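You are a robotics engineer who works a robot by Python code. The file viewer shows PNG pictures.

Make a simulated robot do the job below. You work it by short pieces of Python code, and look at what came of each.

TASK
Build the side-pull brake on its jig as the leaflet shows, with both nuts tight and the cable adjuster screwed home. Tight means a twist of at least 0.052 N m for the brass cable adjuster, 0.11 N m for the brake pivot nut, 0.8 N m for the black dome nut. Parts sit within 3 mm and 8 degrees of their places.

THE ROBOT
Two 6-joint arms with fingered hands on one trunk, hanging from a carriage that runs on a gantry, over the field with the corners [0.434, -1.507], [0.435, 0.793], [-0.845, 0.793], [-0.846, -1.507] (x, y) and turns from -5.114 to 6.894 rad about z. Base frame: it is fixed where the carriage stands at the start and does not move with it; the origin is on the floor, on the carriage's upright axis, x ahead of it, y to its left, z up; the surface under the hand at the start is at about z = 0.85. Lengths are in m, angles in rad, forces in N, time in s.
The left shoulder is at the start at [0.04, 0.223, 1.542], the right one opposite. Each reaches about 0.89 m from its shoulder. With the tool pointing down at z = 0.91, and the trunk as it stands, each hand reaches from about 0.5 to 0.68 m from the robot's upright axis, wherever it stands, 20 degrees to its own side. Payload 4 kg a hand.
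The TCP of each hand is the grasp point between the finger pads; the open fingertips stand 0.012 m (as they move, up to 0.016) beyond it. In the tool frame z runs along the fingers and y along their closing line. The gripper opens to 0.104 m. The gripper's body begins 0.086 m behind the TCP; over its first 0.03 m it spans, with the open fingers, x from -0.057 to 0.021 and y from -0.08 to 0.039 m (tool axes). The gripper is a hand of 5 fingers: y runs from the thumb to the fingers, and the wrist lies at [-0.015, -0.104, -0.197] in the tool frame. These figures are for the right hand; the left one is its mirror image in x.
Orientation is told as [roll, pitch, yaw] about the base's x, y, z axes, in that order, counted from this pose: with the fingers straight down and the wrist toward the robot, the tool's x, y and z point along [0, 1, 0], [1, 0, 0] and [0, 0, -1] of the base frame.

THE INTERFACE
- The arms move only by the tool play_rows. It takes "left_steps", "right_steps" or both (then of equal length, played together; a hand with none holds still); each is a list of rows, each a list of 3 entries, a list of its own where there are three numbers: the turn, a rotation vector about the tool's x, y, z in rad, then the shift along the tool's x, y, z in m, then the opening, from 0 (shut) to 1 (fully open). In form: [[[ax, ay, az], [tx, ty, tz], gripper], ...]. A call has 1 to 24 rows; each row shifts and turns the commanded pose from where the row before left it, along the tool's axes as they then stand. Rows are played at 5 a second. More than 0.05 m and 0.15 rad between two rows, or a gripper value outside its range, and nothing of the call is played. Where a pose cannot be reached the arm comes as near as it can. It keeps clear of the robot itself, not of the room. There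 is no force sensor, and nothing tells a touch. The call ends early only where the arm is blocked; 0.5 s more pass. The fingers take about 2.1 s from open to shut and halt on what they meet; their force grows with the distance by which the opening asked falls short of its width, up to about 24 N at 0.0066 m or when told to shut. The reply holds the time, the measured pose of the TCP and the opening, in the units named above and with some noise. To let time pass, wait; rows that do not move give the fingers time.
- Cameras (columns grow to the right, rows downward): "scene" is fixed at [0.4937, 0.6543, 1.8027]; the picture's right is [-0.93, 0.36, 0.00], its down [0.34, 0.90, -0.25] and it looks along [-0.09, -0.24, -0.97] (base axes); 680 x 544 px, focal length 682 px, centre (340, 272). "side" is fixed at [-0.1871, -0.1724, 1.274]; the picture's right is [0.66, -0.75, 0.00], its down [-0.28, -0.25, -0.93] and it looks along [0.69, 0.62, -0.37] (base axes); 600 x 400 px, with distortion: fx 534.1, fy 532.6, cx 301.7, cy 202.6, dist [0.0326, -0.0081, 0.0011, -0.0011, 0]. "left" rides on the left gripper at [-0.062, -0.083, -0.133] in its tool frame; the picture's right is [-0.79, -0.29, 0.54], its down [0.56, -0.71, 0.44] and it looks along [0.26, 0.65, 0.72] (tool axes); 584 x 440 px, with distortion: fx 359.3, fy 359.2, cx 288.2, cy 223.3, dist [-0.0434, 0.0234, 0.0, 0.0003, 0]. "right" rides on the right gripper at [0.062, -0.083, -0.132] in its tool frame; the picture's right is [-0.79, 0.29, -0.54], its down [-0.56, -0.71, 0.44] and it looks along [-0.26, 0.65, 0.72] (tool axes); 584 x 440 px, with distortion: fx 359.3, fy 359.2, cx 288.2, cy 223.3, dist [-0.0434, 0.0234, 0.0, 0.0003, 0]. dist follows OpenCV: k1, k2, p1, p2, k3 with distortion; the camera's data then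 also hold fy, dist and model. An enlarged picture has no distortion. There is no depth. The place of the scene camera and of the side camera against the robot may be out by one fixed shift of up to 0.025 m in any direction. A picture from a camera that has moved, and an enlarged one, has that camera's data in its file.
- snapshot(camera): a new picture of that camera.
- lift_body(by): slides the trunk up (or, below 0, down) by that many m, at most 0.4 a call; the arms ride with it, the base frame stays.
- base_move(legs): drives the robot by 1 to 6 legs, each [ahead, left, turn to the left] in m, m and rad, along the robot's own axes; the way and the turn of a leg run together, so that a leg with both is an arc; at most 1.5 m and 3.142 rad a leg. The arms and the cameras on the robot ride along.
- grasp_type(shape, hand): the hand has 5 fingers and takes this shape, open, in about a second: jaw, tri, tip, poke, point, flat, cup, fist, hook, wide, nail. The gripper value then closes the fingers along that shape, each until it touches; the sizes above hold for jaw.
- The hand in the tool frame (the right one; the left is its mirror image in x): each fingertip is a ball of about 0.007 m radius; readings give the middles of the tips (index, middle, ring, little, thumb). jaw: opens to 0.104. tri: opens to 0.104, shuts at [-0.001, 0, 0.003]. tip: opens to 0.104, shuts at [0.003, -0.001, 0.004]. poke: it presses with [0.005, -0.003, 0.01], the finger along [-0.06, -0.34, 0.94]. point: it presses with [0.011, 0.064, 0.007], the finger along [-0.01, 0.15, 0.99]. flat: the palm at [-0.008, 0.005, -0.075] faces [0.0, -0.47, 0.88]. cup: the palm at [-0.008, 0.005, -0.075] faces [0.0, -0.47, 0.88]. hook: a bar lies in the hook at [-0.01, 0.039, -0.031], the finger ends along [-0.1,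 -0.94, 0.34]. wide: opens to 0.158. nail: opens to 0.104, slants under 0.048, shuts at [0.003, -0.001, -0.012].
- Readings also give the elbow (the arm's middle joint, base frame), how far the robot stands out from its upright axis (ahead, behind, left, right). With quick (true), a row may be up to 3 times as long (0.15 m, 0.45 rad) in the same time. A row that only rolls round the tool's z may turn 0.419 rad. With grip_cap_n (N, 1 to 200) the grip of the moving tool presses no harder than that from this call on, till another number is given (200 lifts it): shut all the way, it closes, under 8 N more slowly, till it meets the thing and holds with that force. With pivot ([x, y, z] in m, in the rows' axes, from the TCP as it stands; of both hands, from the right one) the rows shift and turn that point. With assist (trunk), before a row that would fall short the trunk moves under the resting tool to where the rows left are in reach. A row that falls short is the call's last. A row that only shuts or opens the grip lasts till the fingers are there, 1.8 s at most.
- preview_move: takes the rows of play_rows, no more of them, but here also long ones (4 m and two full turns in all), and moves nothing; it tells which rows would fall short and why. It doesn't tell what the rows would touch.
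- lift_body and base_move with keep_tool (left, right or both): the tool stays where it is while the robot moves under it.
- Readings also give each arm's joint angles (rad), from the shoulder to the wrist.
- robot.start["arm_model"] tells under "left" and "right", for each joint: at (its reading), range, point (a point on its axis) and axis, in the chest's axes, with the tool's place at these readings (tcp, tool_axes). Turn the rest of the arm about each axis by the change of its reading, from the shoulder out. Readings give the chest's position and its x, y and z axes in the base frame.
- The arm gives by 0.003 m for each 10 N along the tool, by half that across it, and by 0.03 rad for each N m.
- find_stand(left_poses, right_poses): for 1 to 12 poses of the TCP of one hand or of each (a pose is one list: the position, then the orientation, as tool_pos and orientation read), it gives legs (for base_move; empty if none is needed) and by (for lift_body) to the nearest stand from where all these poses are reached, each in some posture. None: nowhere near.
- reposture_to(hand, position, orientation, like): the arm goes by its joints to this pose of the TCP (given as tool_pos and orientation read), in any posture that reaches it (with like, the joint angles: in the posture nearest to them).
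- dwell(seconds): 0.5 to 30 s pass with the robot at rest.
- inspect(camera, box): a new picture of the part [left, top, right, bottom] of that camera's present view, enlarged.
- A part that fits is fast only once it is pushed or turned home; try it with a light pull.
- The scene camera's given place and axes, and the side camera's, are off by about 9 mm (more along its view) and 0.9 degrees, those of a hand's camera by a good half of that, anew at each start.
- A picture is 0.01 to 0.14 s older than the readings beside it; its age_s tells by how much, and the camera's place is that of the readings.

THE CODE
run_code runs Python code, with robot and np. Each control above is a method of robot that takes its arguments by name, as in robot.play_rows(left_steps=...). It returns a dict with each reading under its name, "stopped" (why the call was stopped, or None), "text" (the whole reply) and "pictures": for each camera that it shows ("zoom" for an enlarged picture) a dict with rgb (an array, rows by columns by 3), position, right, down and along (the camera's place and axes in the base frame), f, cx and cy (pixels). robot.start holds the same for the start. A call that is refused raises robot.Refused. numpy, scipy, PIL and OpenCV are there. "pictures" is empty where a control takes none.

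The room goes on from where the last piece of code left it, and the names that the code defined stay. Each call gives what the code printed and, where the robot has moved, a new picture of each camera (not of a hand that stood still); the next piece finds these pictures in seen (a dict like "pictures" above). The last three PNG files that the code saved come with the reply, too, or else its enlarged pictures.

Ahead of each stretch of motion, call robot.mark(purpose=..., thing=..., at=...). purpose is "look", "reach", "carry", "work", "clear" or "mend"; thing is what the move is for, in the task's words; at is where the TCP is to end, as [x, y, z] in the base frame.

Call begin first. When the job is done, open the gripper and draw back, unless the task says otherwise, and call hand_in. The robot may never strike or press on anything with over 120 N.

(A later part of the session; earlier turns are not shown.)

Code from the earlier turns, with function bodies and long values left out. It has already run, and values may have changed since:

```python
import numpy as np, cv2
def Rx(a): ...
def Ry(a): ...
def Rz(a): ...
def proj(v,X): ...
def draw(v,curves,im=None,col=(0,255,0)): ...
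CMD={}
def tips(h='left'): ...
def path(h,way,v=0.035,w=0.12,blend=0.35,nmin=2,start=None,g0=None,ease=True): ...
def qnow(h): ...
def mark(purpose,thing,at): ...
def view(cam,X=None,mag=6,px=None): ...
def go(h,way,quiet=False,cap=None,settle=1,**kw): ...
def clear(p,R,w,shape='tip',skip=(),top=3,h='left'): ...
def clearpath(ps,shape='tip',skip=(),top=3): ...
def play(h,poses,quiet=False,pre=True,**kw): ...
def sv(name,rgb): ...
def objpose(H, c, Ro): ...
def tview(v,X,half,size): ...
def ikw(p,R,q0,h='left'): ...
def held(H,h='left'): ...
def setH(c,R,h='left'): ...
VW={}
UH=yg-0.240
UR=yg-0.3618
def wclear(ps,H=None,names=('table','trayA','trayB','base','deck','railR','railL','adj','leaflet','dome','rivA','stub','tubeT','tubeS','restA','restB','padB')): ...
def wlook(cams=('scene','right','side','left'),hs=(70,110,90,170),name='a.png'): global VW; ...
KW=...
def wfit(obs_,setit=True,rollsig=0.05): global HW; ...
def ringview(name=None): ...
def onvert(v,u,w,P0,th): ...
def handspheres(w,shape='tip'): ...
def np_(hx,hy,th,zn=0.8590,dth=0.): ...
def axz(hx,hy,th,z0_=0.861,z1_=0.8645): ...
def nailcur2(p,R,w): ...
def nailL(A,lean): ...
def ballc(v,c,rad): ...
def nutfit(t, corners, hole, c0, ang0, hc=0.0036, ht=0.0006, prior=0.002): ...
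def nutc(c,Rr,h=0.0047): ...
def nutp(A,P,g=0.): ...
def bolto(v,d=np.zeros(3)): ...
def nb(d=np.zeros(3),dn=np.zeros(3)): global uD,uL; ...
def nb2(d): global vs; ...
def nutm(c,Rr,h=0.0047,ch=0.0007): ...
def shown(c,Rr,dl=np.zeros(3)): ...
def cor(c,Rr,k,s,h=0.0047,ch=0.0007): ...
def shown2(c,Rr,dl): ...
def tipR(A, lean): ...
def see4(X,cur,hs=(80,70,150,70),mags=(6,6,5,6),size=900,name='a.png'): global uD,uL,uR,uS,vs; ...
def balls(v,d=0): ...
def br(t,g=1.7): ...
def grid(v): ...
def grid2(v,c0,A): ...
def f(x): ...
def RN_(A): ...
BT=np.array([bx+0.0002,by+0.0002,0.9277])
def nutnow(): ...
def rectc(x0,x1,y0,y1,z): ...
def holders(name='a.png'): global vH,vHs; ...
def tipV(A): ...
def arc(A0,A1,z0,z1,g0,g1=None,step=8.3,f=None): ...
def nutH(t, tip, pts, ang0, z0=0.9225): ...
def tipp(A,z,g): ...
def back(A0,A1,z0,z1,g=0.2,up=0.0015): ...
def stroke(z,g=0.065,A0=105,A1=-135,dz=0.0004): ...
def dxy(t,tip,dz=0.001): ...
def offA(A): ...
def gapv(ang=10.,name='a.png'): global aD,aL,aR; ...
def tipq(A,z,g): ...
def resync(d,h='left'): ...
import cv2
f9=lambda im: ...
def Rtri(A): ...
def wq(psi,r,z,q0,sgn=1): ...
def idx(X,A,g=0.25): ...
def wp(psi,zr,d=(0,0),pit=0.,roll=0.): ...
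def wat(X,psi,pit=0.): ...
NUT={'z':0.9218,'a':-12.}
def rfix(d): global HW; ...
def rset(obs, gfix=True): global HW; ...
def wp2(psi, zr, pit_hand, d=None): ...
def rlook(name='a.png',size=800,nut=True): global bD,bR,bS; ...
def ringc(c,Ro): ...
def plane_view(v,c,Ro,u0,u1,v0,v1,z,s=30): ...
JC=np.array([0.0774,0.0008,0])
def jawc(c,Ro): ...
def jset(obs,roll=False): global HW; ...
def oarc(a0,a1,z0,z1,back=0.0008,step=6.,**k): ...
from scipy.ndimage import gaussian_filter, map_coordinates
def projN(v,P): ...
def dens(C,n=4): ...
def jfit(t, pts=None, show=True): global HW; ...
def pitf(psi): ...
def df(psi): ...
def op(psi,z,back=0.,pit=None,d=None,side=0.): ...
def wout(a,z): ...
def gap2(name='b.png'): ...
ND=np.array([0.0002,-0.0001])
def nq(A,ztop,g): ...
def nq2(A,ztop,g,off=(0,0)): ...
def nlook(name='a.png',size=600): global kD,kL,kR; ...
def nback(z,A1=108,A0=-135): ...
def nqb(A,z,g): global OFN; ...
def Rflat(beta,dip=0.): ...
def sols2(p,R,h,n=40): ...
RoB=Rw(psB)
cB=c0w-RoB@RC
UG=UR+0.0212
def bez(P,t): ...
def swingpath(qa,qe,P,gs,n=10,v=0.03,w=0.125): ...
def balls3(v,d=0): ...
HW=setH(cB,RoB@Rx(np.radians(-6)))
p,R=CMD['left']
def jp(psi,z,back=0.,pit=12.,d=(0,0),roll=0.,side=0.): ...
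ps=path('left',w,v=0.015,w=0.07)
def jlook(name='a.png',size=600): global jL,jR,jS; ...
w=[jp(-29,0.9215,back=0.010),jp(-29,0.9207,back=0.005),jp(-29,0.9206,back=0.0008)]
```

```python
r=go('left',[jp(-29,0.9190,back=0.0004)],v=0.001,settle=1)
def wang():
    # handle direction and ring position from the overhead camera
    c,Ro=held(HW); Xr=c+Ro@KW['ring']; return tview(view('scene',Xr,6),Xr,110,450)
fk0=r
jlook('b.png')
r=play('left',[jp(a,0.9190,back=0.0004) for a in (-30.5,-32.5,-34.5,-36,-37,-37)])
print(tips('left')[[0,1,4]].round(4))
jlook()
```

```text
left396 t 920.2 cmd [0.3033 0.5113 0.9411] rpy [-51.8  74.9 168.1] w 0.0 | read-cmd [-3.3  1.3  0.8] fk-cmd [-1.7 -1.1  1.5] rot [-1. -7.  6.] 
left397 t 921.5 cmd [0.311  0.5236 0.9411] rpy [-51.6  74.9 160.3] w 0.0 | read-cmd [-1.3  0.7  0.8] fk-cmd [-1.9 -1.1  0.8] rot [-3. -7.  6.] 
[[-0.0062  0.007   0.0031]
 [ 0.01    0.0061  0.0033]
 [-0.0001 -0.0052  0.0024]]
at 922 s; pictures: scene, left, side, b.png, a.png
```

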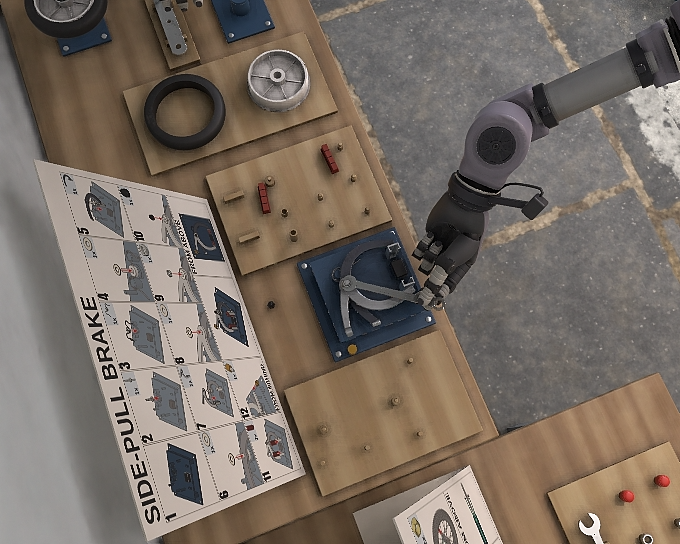

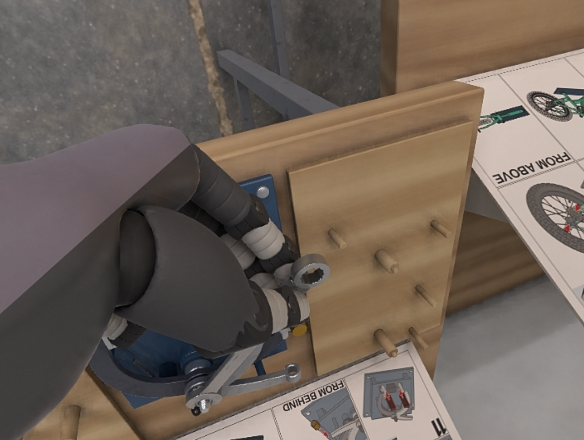

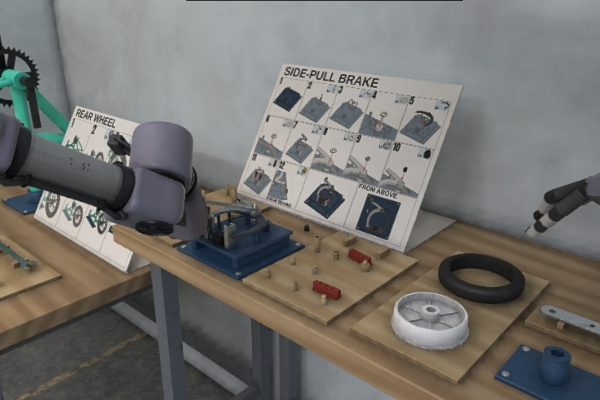

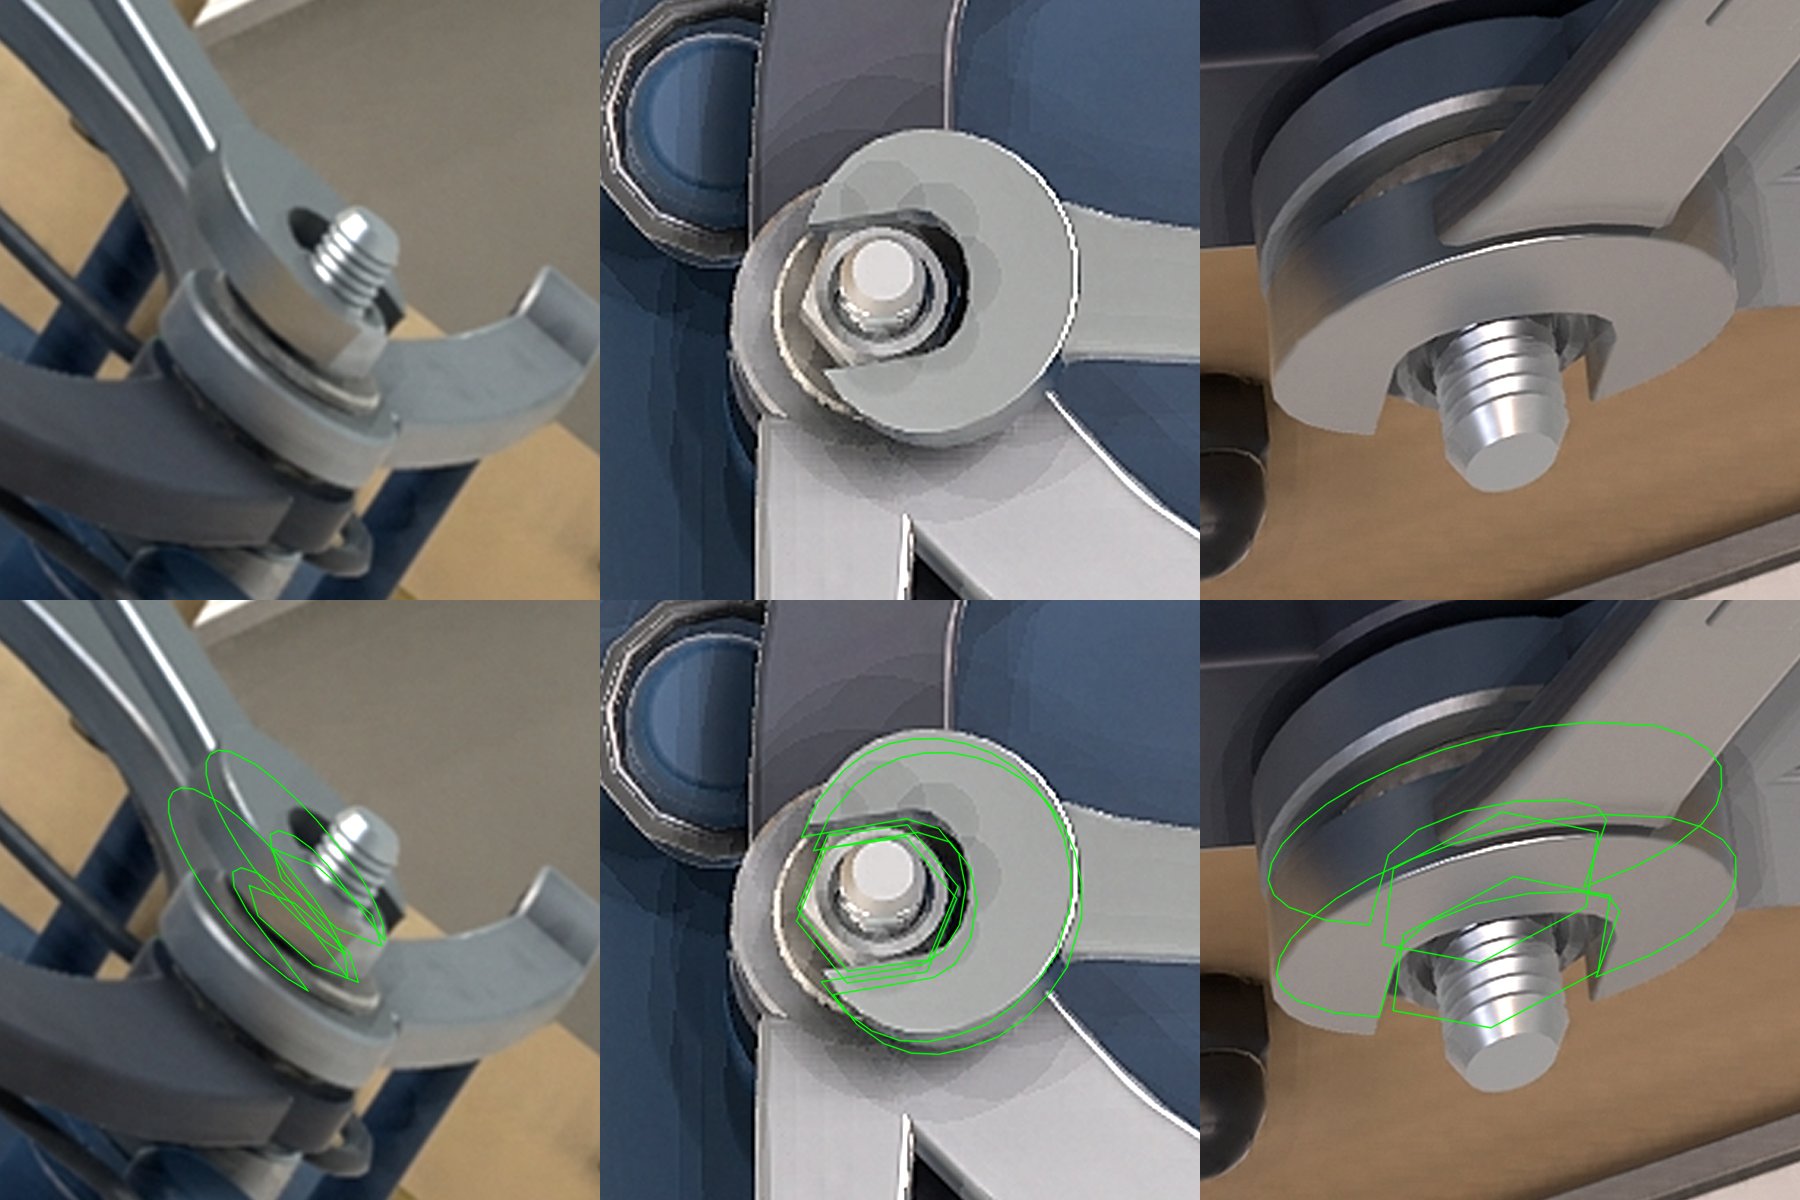

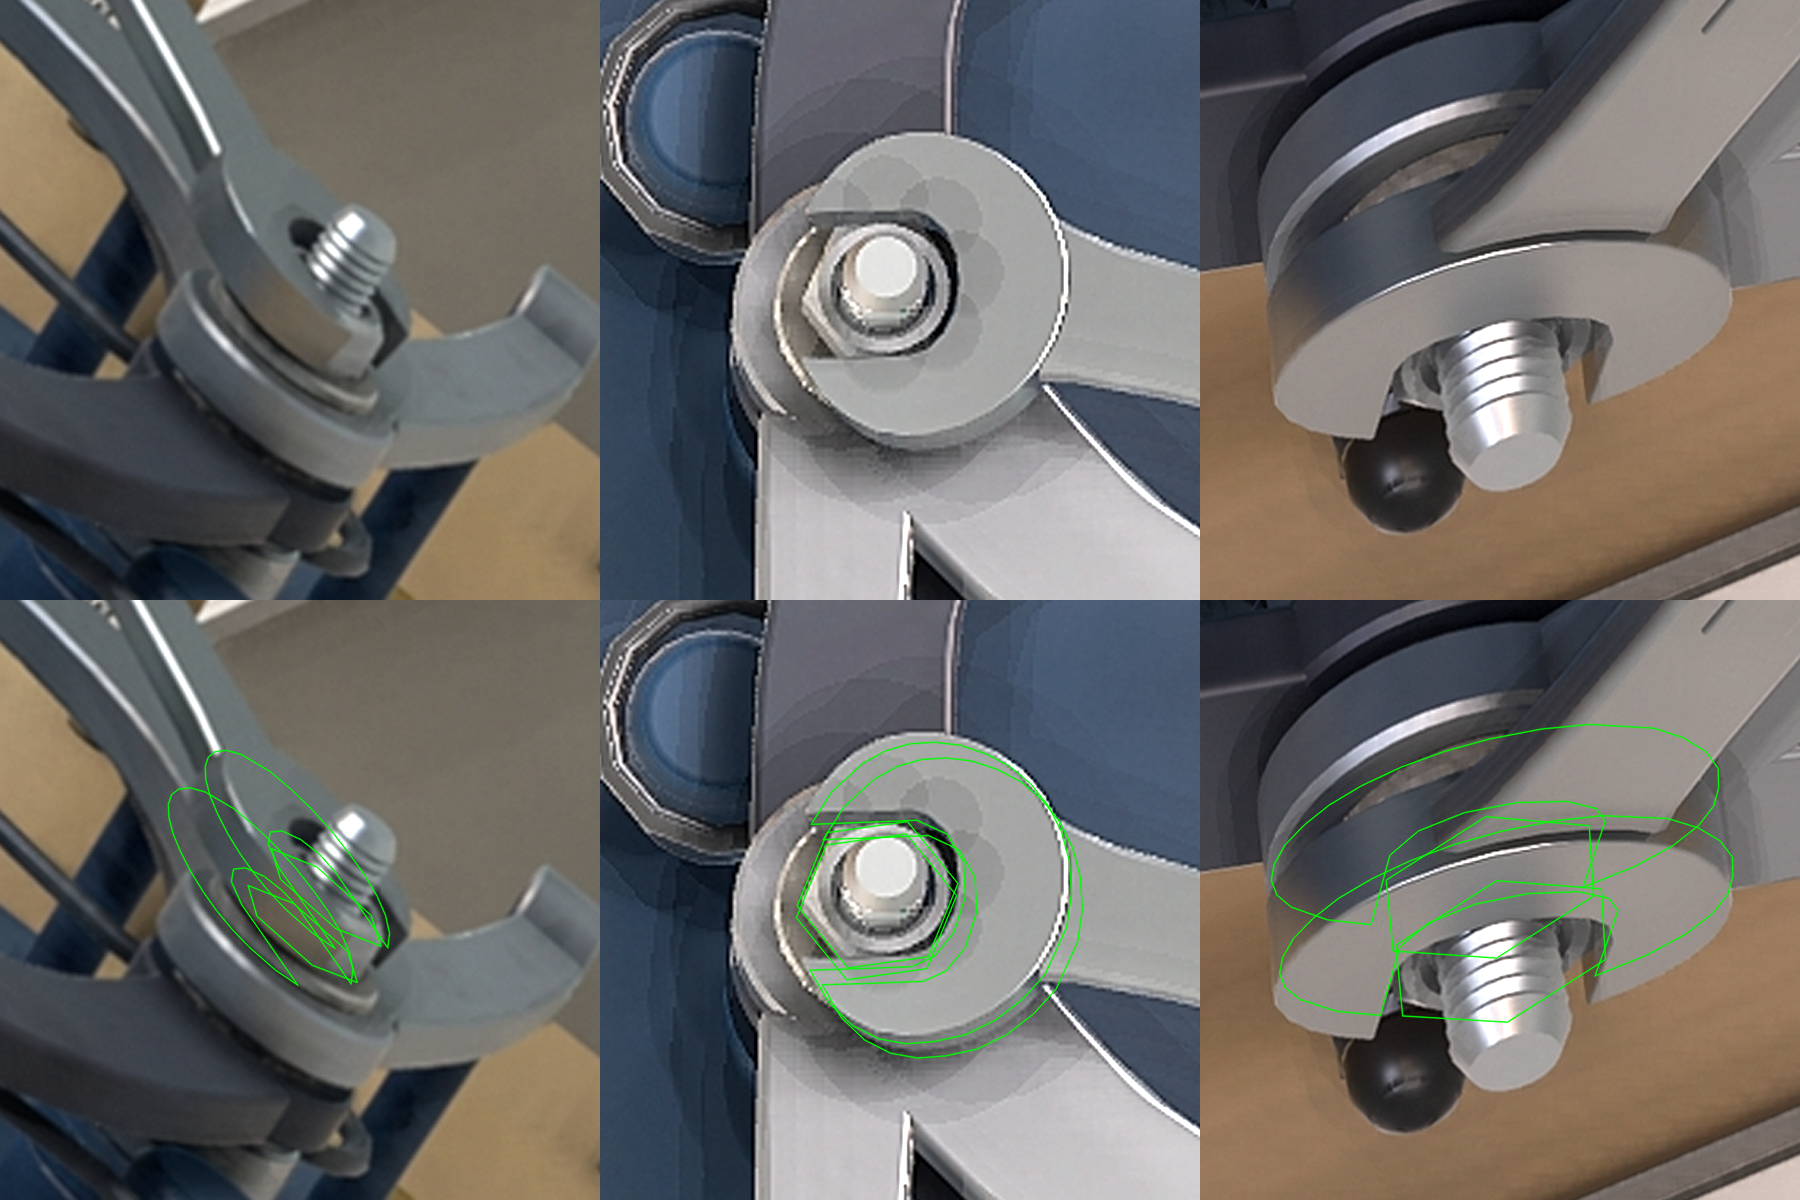

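```python
def pv():
    c,Ro=held(HW); Xr=c+Ro@[UR+0.01,0,0.003]; v=view('scene',Xr,6)
    us=np.linspace(-62,-12,5); ws=np.linspace(16,-16,5); s=15
    src=np.array([[(a+62)*s,(16-b)*s] for a in us for b in ws],np.float32); dst=np.array([proj(v,c+Ro@[a*1e-3,b*1e-3,0.003]) for a in us for b in ws],np.float32)
    return cv2.warpPerspective(v['rgb'],cv2.findHomography(src,dst)[0],(50*s,32*s),flags=cv2.INTER_CUBIC|cv2.WARP_INVERSE_MAP)
def gradm(im):
    g=gaussian_filter(im.astype(np.float32).mean(2),1.5); gy,gx=np.gradient(g); return np.sqrt(np.hypot(gx,gy)).astype(np.float32)
def lag(ref,im):
    out=[]
    for (u,w,hh) in ((-47.3,0,8.0),(-25.5,0,5.5)):
        x,y=int((u+62)*15),int((16-w)*15); k=int(hh*15); Tm=gradm(ref)[y-k:y+k,x-k:x+k]; m=90
        S=gradm(im)[max(0,y-k-m):y+k+m,max(0,x-k-m):x+k+m]; cc=cv2.matchTemplate(S,Tm,cv2.TM_CCOEFF_NORMED); _,mx,_,lc=cv2.minMaxLoc(cc)
        out.append((round((lc[0]+max(0,x-k-m)-(x-k))/15,2),round(-(lc[1]+max(0,y-k-m)-(y-k))/15,2),round(mx,2)))
    return out
PV0=pv(); PVs=[PV0]
PSI=-37.
def tstep(d,z=0.9190,back=0.0008,n=3,**k):
    global PSI
    r=play('left',[jp(PSI-d*t,z,back=back,**k) for t in np.linspace(0,1,n+1)[1:]]+[jp(PSI-d,z,back=back,**k)]); PSI-=d
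    im=pv(); PVs.append(im); L=lag(PV0,im); print('psi',PSI,'ring/thumb (along, across, score)',L,tips('left')[[0,1,4]].round(4).tolist()); return L
for i in range(3):
    L=tstep(4)
    if abs(L[0][1])>1.0: break
sv('b.png',np.vstack([np.hstack([PVs[0],PVs[-1]])])); jlook()
```

```text
left398 t 922.6 cmd [0.3151 0.5295 0.9411] rpy [-51.4  74.8 156.4] w 0.0 | read-cmd [-2.  -0.4  1.1] fk-cmd [-1.6 -1.4  1.2] rot [-3. -4.  5.] 
psi -41.0 ring/thumb (along, across, score) [(0.13, -0.13, 0.77), (0.27, -0.07, 0.93)] [[-0.0062, 0.007, 0.0031], [0.01, 0.0061, 0.0033], [-0.0001, -0.0052, 0.0024]]
left399 t 923.6 cmd [0.32   0.535  0.9411] rpy [-51.3  74.7 152.3] w 0.0 | read-cmd [-2.8  0.3 -0.1] fk-cmd [-2.2 -1.7  0.9] rot [-3. -3.  2.] 
psi -45.0 ring/thumb (along, across, score) [(0.13, -1.0, 0.64), (0.47, -0.73, 0.91)] [[-0.0062, 0.007, 0.0031], [0.0097, 0.0058, 0.0038], [-0.0001, -0.0052, 0.0024]]
left400 t 924.7 cmd [0.3252 0.54   0.9411] rpy [-51.4  74.8 148.5] w 0.0 | read-cmd [-2.6  0.5  0.9] fk-cmd [-2.6 -1.4  0.9] rot [-4. -4.  6.] 
psi -49.0 ring/thumb (along, across, score) [(0.2, -1.07, 0.56), (0.73, -0.73, 0.88)] [[-0.0062, 0.007, 0.0031], [0.0097, 0.0058, 0.0038], [-0.0001, -0.0052, 0.0024]]
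at 926 s; pictures: scene, left, side, b.png, a.png
```

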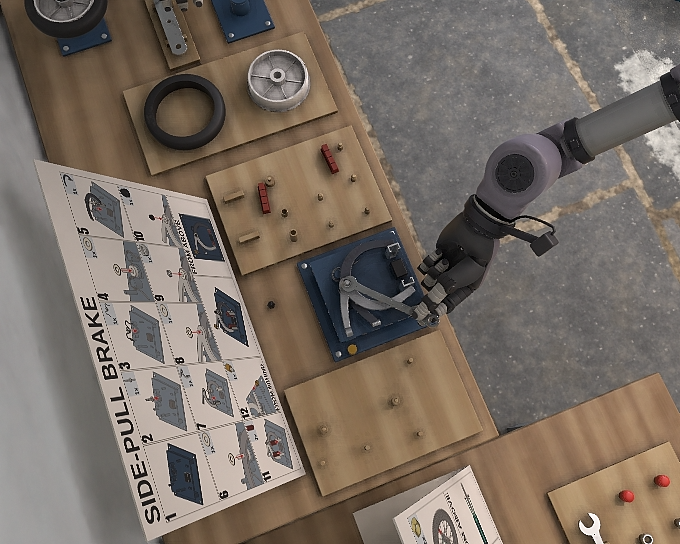

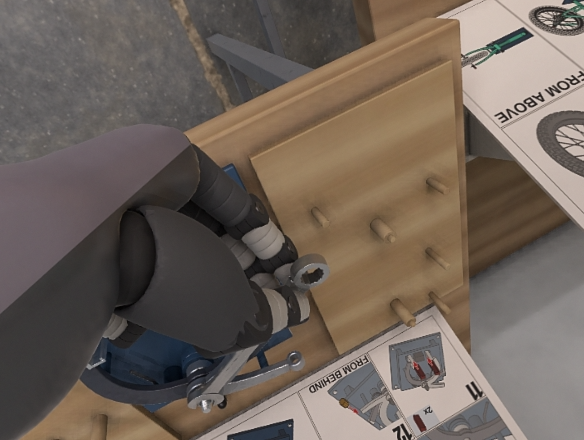

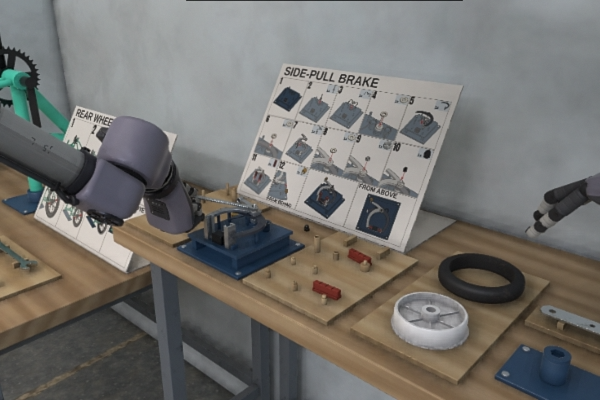

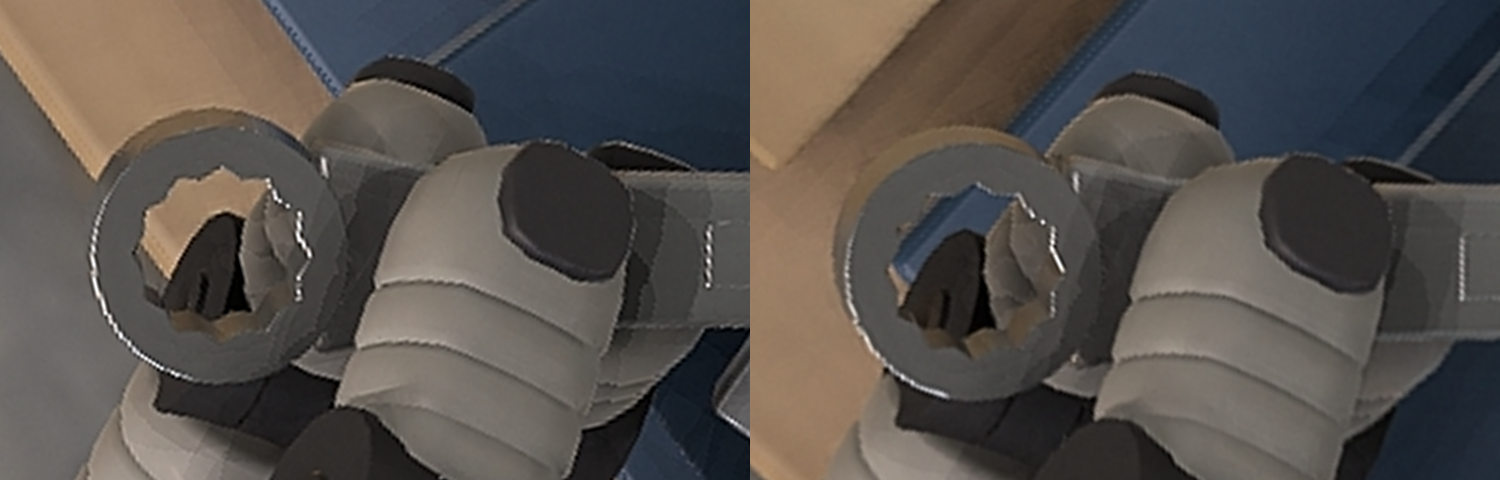

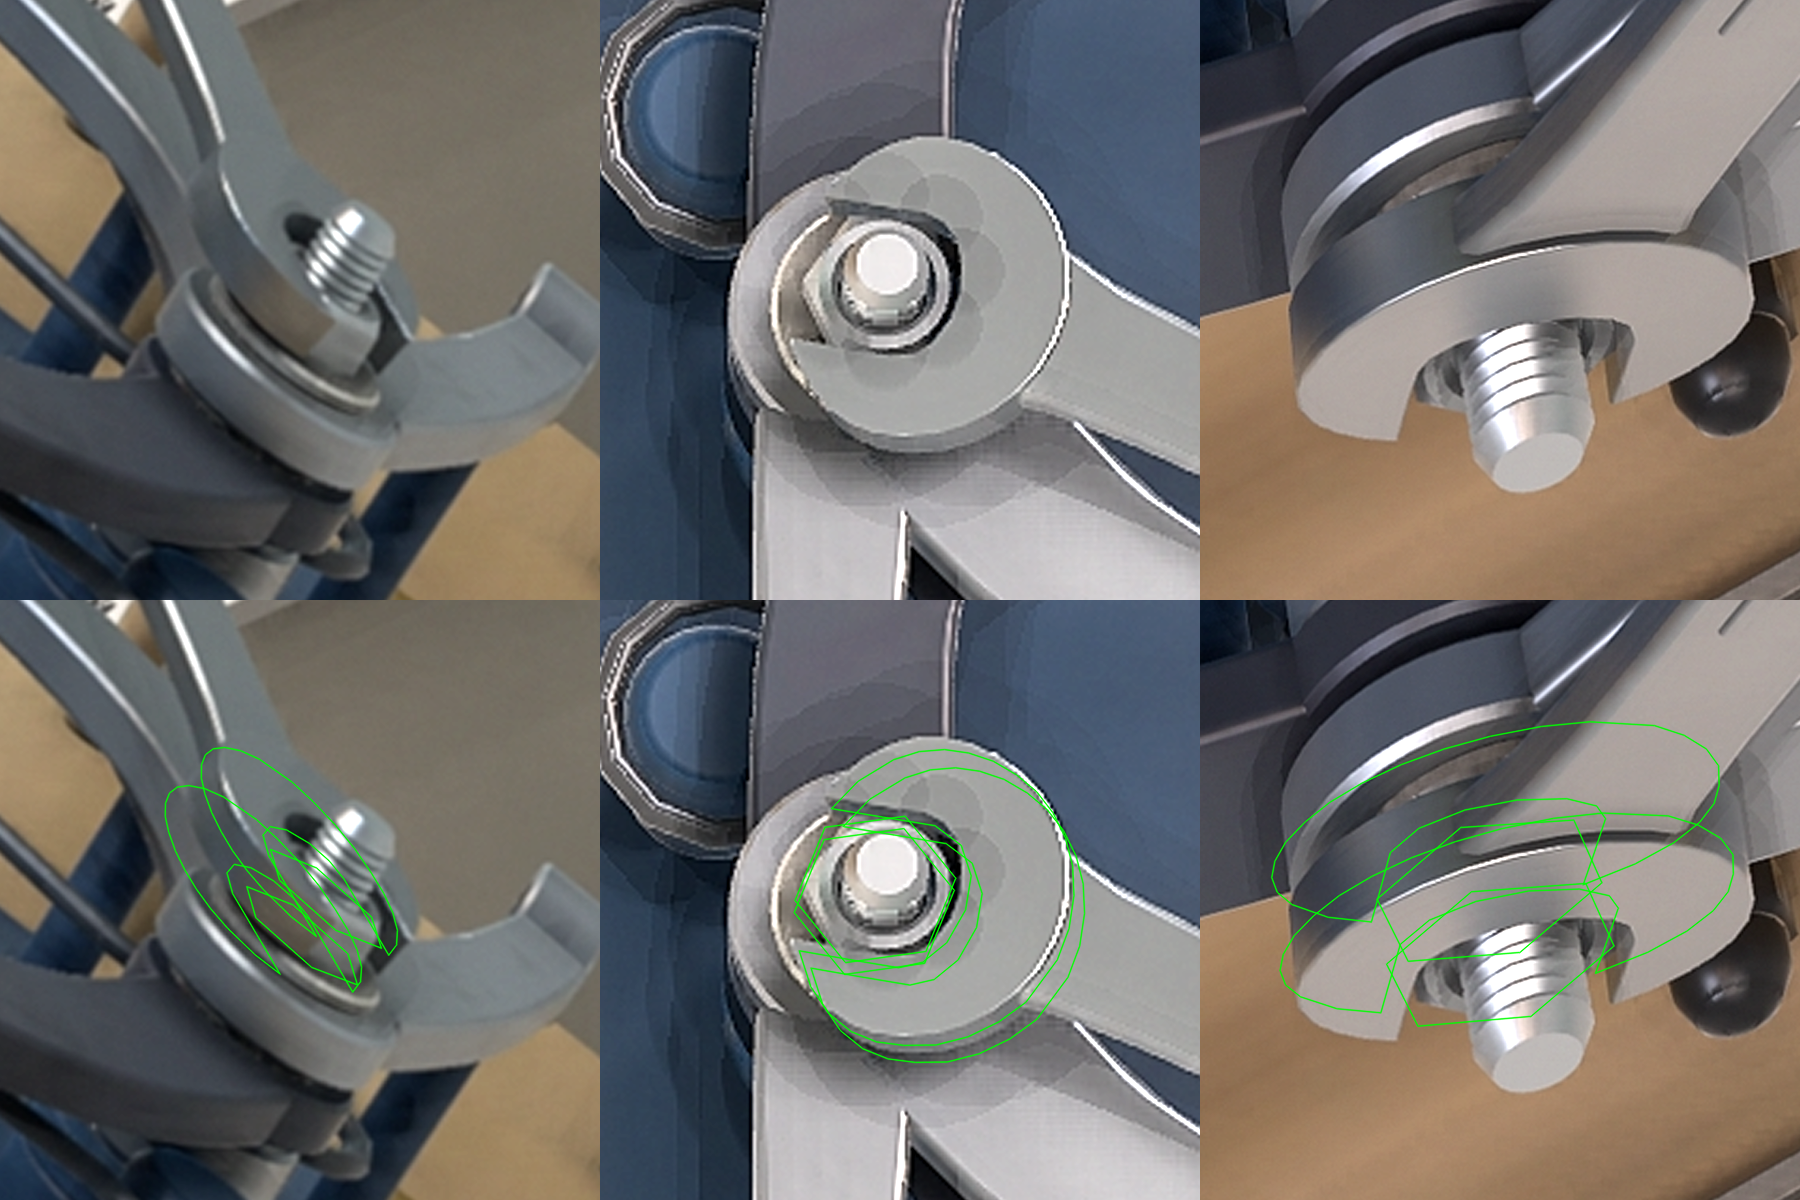

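```python
for i in range(4):
    L=tstep(4)
    if abs(L[1][1])>1.8: break
sv('b.png',np.vstack([np.hstack([PVs[0],PVs[-1]])])); jlook()
```

```text
left401 t 927.4 cmd [0.3308 0.5447 0.9411] rpy [-51.2  74.5 144.6] w 0.0 | read-cmd [-3.7 -0.2  0.7] fk-cmd [-2.7 -1.4  0.9] rot [-2.  0.  5.] 
psi -53.0 ring/thumb (along, across, score) [(0.4, -1.8, 0.55), (1.53, -1.47, 0.83)] [[-0.0062, 0.007, 0.0031], [0.0097, 0.0058, 0.0038], [0.0012, -0.0061, 0.002]]
left402 t 928.5 cmd [0.3367 0.549  0.9411] rpy [-51.3  74.8 140.7] w 0.0 | read-cmd [-2.9  0.7  0.5] fk-cmd [-2.4 -1.   1. ] rot [-4. -3.  8.] 
psi -57.0 ring/thumb (along, across, score) [(0.47, -1.4, 0.56), (1.67, -1.07, 0.79)] [[-0.0062, 0.007, 0.0031], [0.0097, 0.0058, 0.0038], [0.0012, -0.0061, 0.002]]
left403 t 929.5 cmd [0.3429 0.5529 0.9411] rpy [-51.5  74.8 136.4] w 0.0 | read-cmd [-3.9 -0.4 -0.1] fk-cmd [-2.8 -1.5  1. ] rot [-4. -3.  5.] 
psi -61.0 ring/thumb (along, across, score) [(0.93, -1.73, 0.52), (2.33, -1.2, 0.74)] [[-0.0062, 0.007, 0.0031], [0.0097, 0.0058, 0.0038], [0.0012, -0.0061, 0.002]]
left404 t 930.6 cmd [0.3493 0.5563 0.9411] rpy [-51.7  74.7 132.2] w 0.0 | read-cmd [-3.3 -0.2  1.1] fk-cmd [-2.4 -1.5  0.9] rot [-2. -2.  8.] 
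psi -65.0 ring/thumb (along, across, score) [(0.8, -1.6, 0.53), (1.93, -0.87, 0.73)] [[-0.0062, 0.007, 0.0031], [0.0097, 0.0058, 0.0038], [0.0003, -0.0062, 0.0019]]
at 931 s; pictures: scene, left, side, b.png, a.png
```

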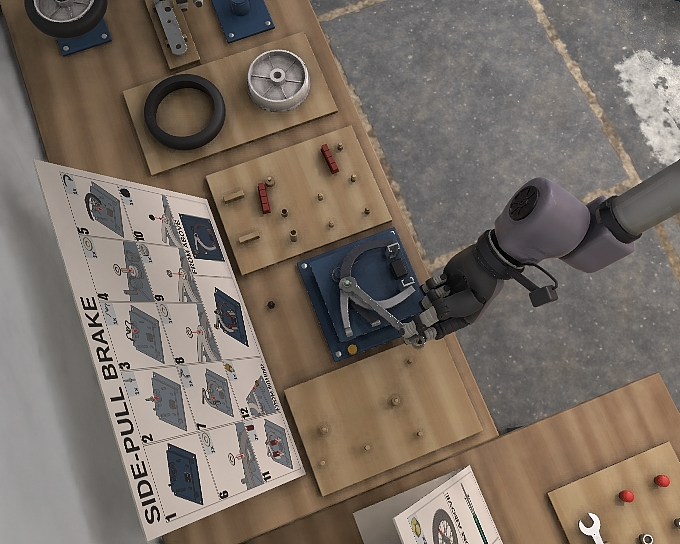

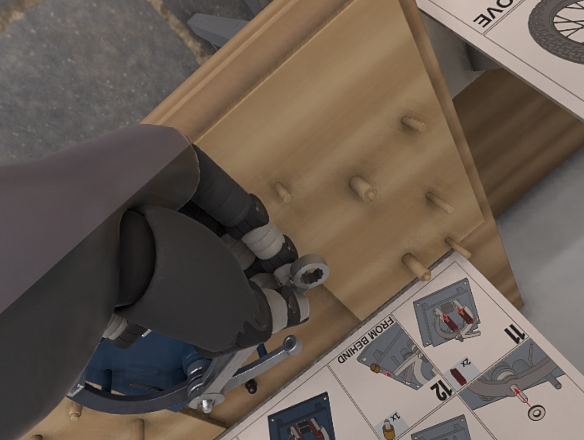

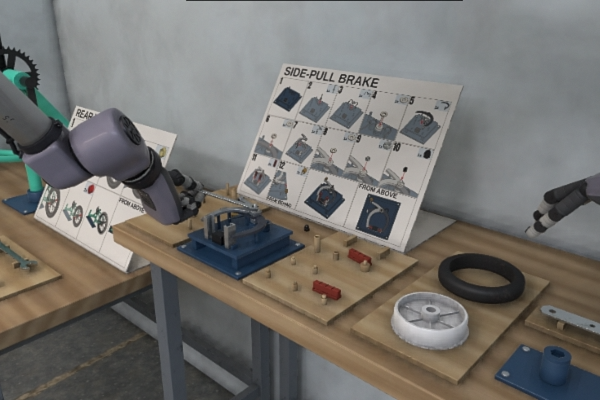

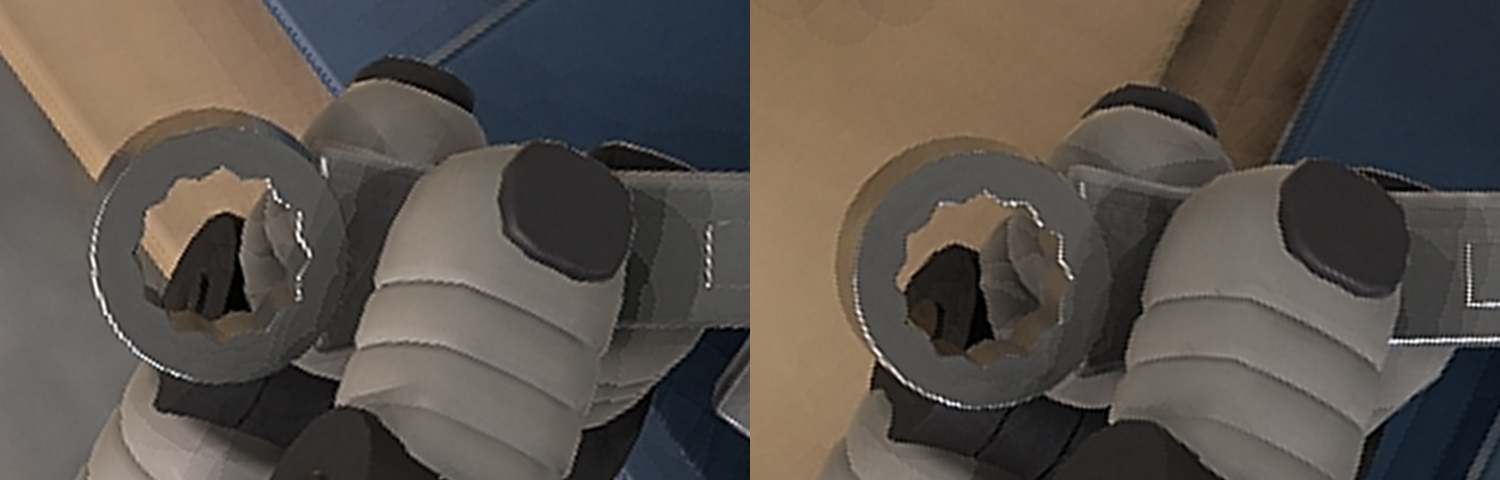

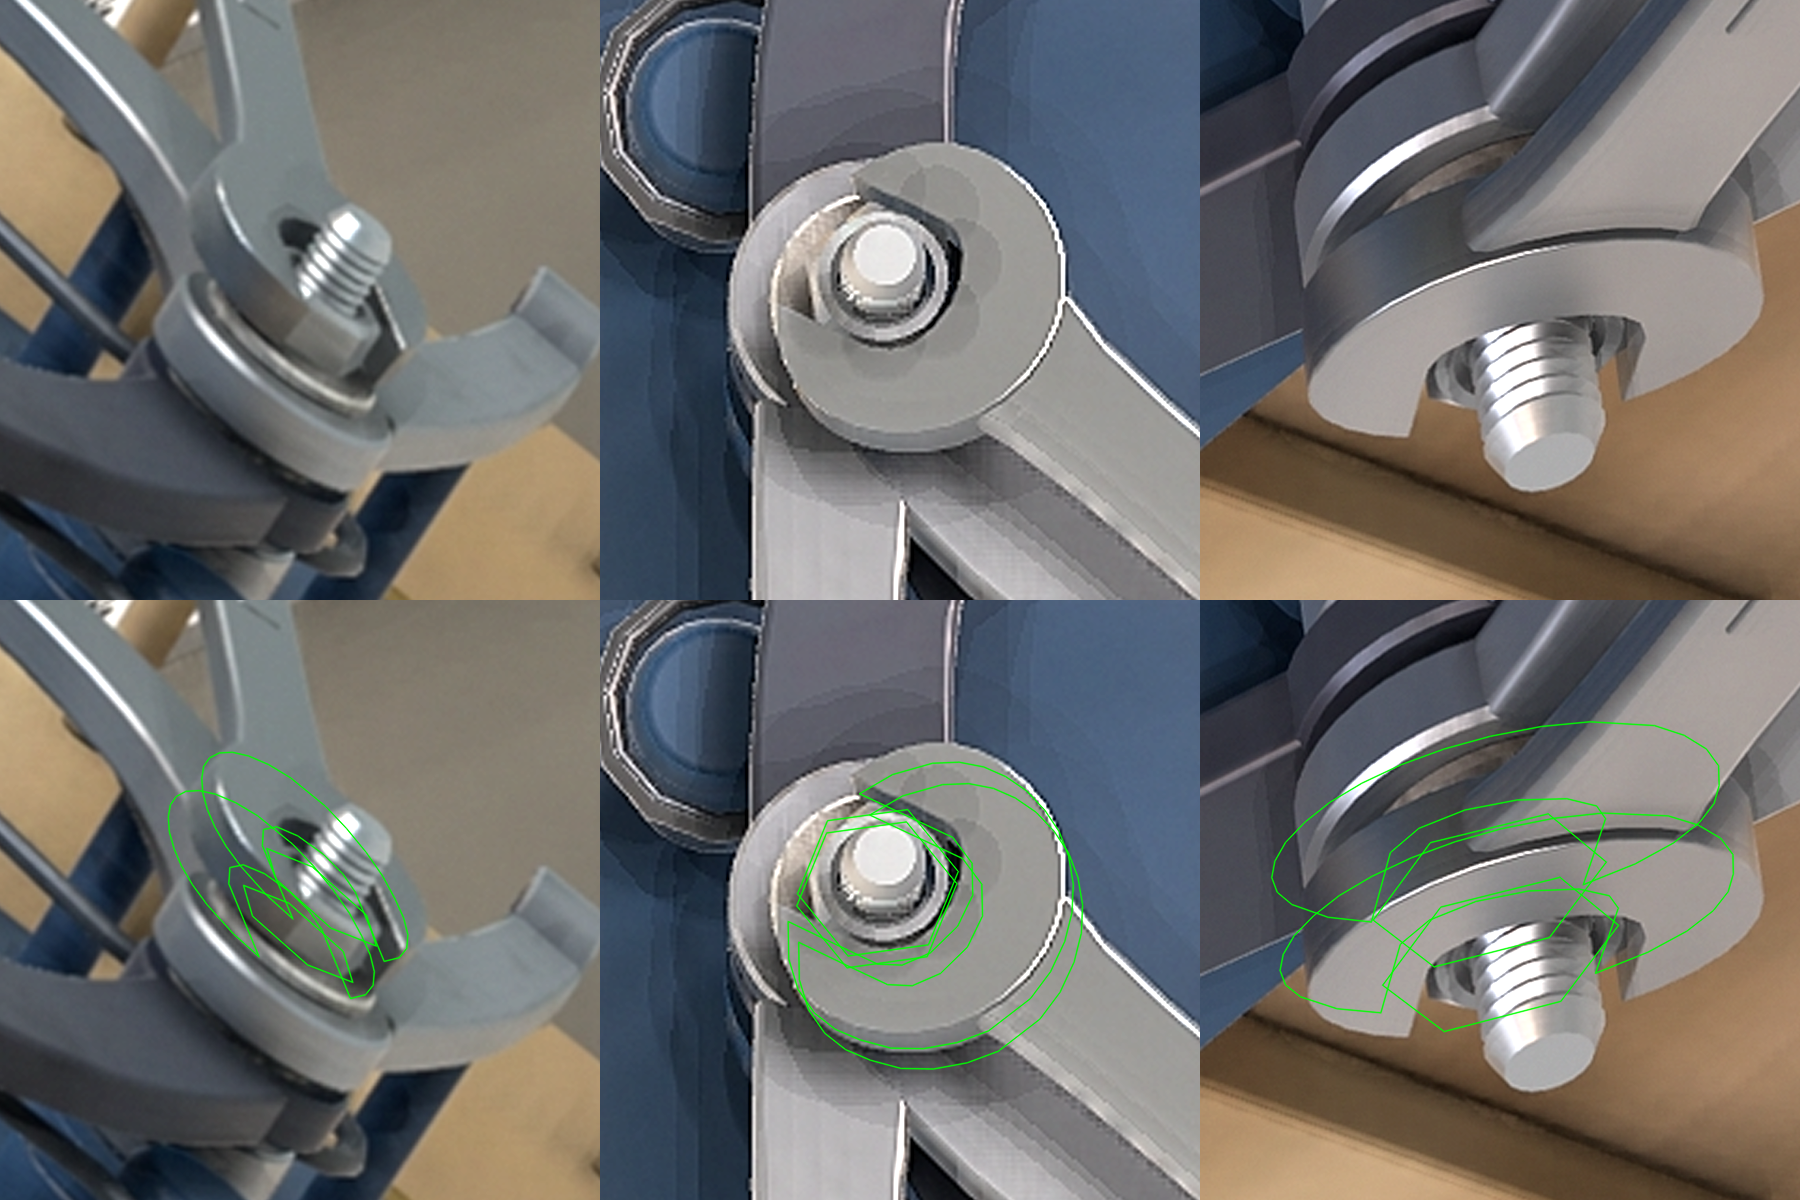

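```python
import inspect as _I
NUT['a']=-38.0
jlook('a.png')
s=robot.snapshot(camera='scene'); sv('b.png',s['pictures']['scene']['rgb'])
print(qnow('left')); print(len(PVs))
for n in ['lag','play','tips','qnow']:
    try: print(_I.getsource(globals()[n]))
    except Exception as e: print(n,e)
```

```text
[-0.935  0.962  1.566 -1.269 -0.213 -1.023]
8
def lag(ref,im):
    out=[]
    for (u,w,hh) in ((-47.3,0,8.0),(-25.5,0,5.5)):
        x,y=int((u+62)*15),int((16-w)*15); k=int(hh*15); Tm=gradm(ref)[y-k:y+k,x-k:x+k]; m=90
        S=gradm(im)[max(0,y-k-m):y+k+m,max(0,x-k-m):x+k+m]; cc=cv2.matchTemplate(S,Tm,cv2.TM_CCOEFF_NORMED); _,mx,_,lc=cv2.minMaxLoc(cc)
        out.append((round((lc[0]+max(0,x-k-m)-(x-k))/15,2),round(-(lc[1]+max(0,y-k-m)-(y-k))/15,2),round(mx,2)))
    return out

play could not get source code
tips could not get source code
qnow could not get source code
at 931 s; pictures: a.png, b.png
```

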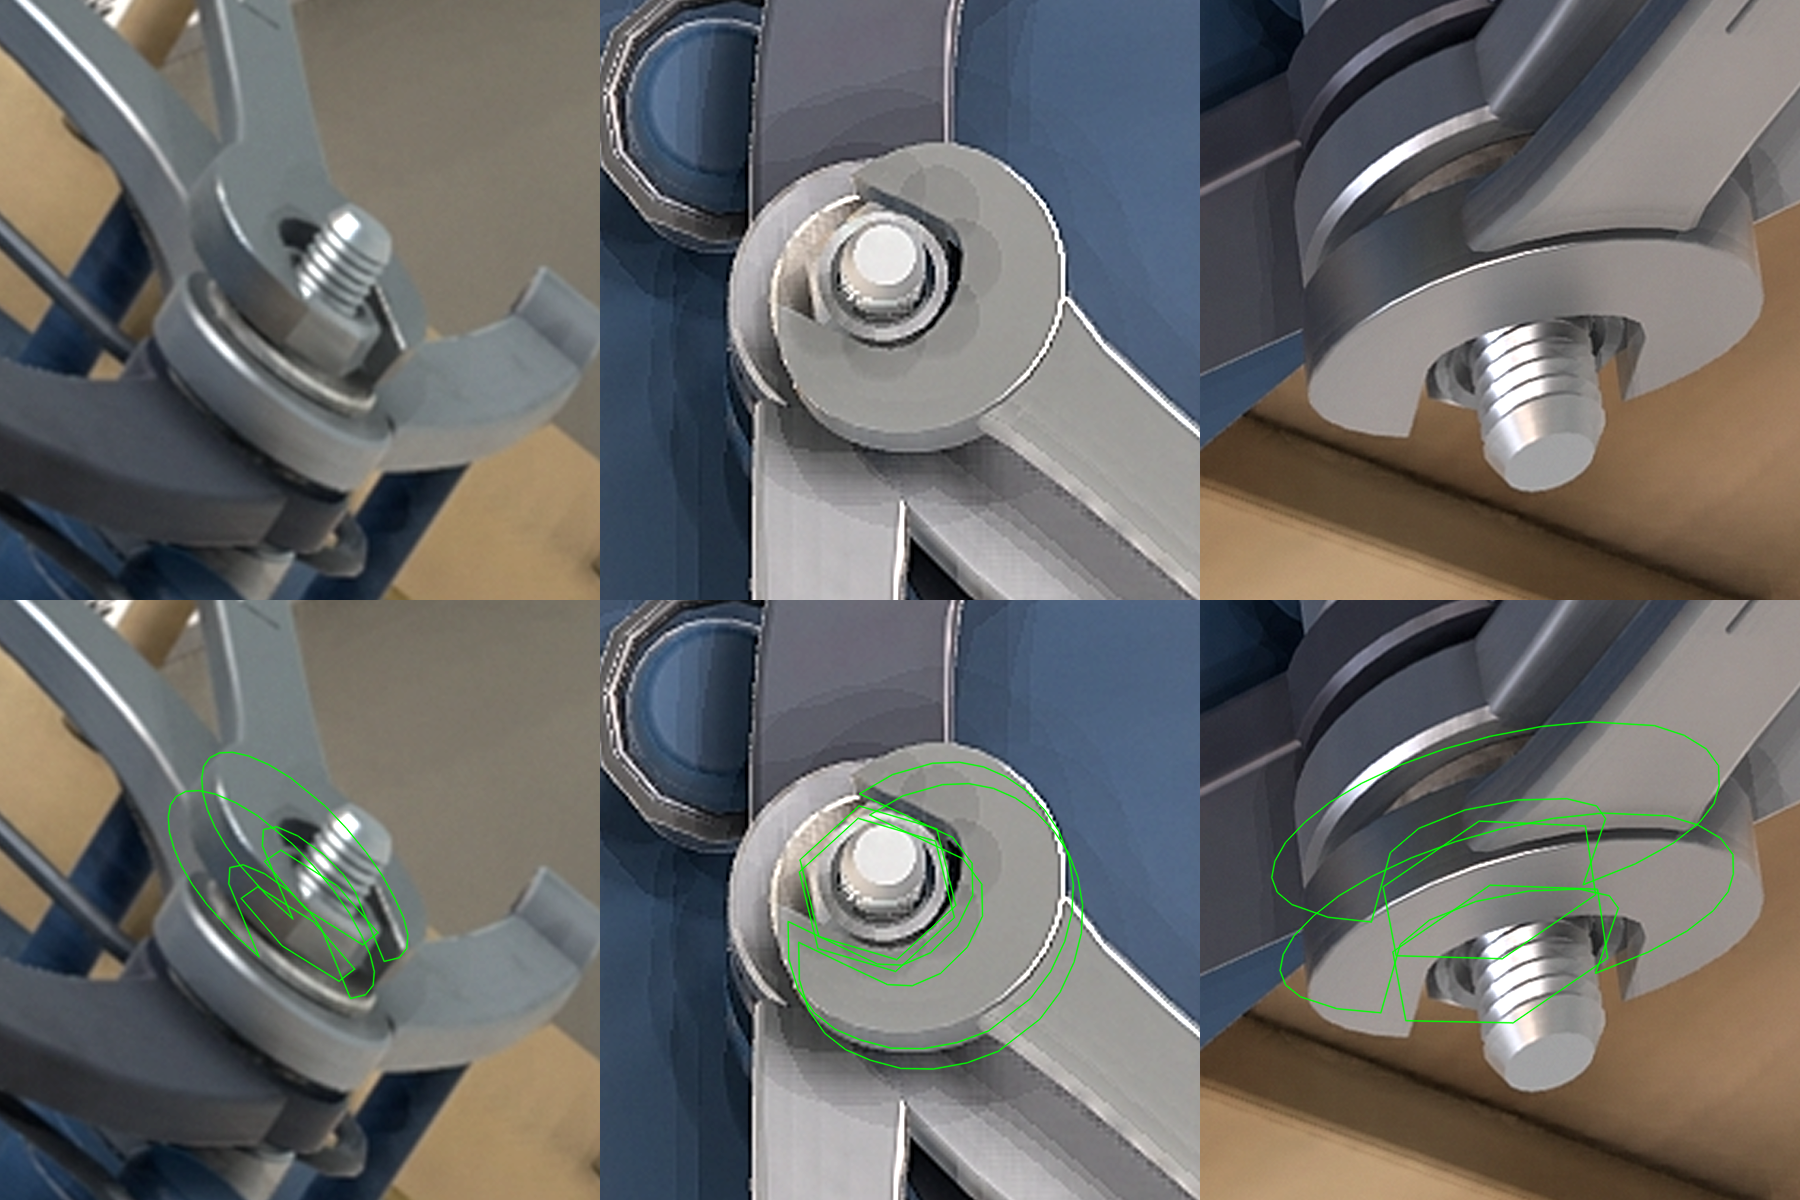

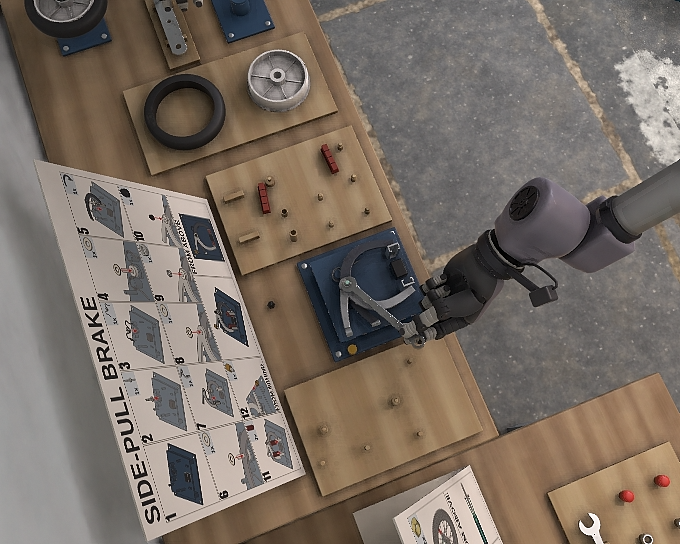

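```python
q=qnow('left')
for ps in range(-67,-112,-3):
    p,R,_=jp(ps,0.919,back=0.0008)
    o=ikw(p,R,q,'left')
    q=o[0] if isinstance(o,tuple) else o
    print(ps,np.round(p,3),np.round(q,2), o[1:] if isinstance(o,tuple) else '')
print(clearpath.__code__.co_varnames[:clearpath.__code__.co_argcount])
for ps in (-70,-80,-90,-100):
    p,R,_=jp(ps,0.919,back=0.0008)
    print(ps,clear(p,R,0.003,'tri',skip=('wrench','ring')))
```

```text
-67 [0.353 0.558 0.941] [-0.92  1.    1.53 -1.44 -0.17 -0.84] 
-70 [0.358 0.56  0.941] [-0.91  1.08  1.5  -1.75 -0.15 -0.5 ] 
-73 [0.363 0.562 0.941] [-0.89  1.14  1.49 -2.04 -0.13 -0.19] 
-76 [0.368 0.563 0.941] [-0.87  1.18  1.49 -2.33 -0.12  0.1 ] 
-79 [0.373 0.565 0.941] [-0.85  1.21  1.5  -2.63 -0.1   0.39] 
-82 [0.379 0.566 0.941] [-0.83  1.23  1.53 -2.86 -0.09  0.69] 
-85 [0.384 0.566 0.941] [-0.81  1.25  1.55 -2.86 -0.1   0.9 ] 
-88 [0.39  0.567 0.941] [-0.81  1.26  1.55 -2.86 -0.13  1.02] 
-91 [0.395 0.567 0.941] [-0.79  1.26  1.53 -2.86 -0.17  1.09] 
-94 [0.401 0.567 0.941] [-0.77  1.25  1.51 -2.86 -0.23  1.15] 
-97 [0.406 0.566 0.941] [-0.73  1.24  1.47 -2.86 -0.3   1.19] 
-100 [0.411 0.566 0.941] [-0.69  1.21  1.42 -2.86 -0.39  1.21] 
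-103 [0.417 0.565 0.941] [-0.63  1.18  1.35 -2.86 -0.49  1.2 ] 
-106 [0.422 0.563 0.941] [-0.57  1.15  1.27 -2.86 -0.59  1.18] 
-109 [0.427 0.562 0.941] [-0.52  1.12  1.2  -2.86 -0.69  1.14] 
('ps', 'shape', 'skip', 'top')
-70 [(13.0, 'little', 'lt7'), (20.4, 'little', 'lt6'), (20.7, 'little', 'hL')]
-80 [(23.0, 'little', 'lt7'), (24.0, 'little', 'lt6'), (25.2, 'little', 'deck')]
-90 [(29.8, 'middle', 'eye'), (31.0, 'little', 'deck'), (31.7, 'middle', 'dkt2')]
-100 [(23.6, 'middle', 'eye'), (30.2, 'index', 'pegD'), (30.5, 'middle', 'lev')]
at 931 s; pictures: none, as the robot has not moved
```

```python
Xn=np.array([BT[0],BT[1],0.922])
def rsn(): return tview(view('right',Xn,6),Xn,70,600)
A0=rsn()
mark('work','brake pivot nut',jp(PSI-8,0.919,back=0.0008)[0])
tstep(4); A1=rsn(); tstep(4); A2=rsn()
sv('b.png',np.hstack([draw(br(t,1.5),[]) for t in (A0,A1,A2)]))
print(qnow('left'))
```

```text
left405 t 931.6 cmd [0.356  0.5593 0.9411] rpy [-52.3  74.7 127.5] w 0.0 | read-cmd [-3.8  1.4  1.1] fk-cmd [-2.9 -1.7  1.1] rot [-1. -5.  3.] 
psi -69.0 ring/thumb (along, across, score) [(0.87, -2.0, 0.48), (2.13, -1.07, 0.75)] [[-0.0062, 0.007, 0.0031], [0.0097, 0.0058, 0.0038], [0.0003, -0.0062, 0.0019]]
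left406 t 932.8 cmd [0.3628 0.5618 0.9411] rpy [-51.2  74.9 124.7] w 0.0 | read-cmd [-3.7 -0.1  0.1] fk-cmd [-2.1 -1.7  1.3] rot [-7. -2.  7.] 
psi -73.0 ring/thumb (along, across, score) [(1.13, -1.6, 0.46), (2.47, -0.53, 0.71)] [[-0.0062, 0.007, 0.0031], [0.0097, 0.0058, 0.0038], [0.0003, -0.0062, 0.0019]]
[-0.911  1.14   1.491 -1.995 -0.15  -0.218]
at 933 s; pictures: scene, left, side, b.png
```

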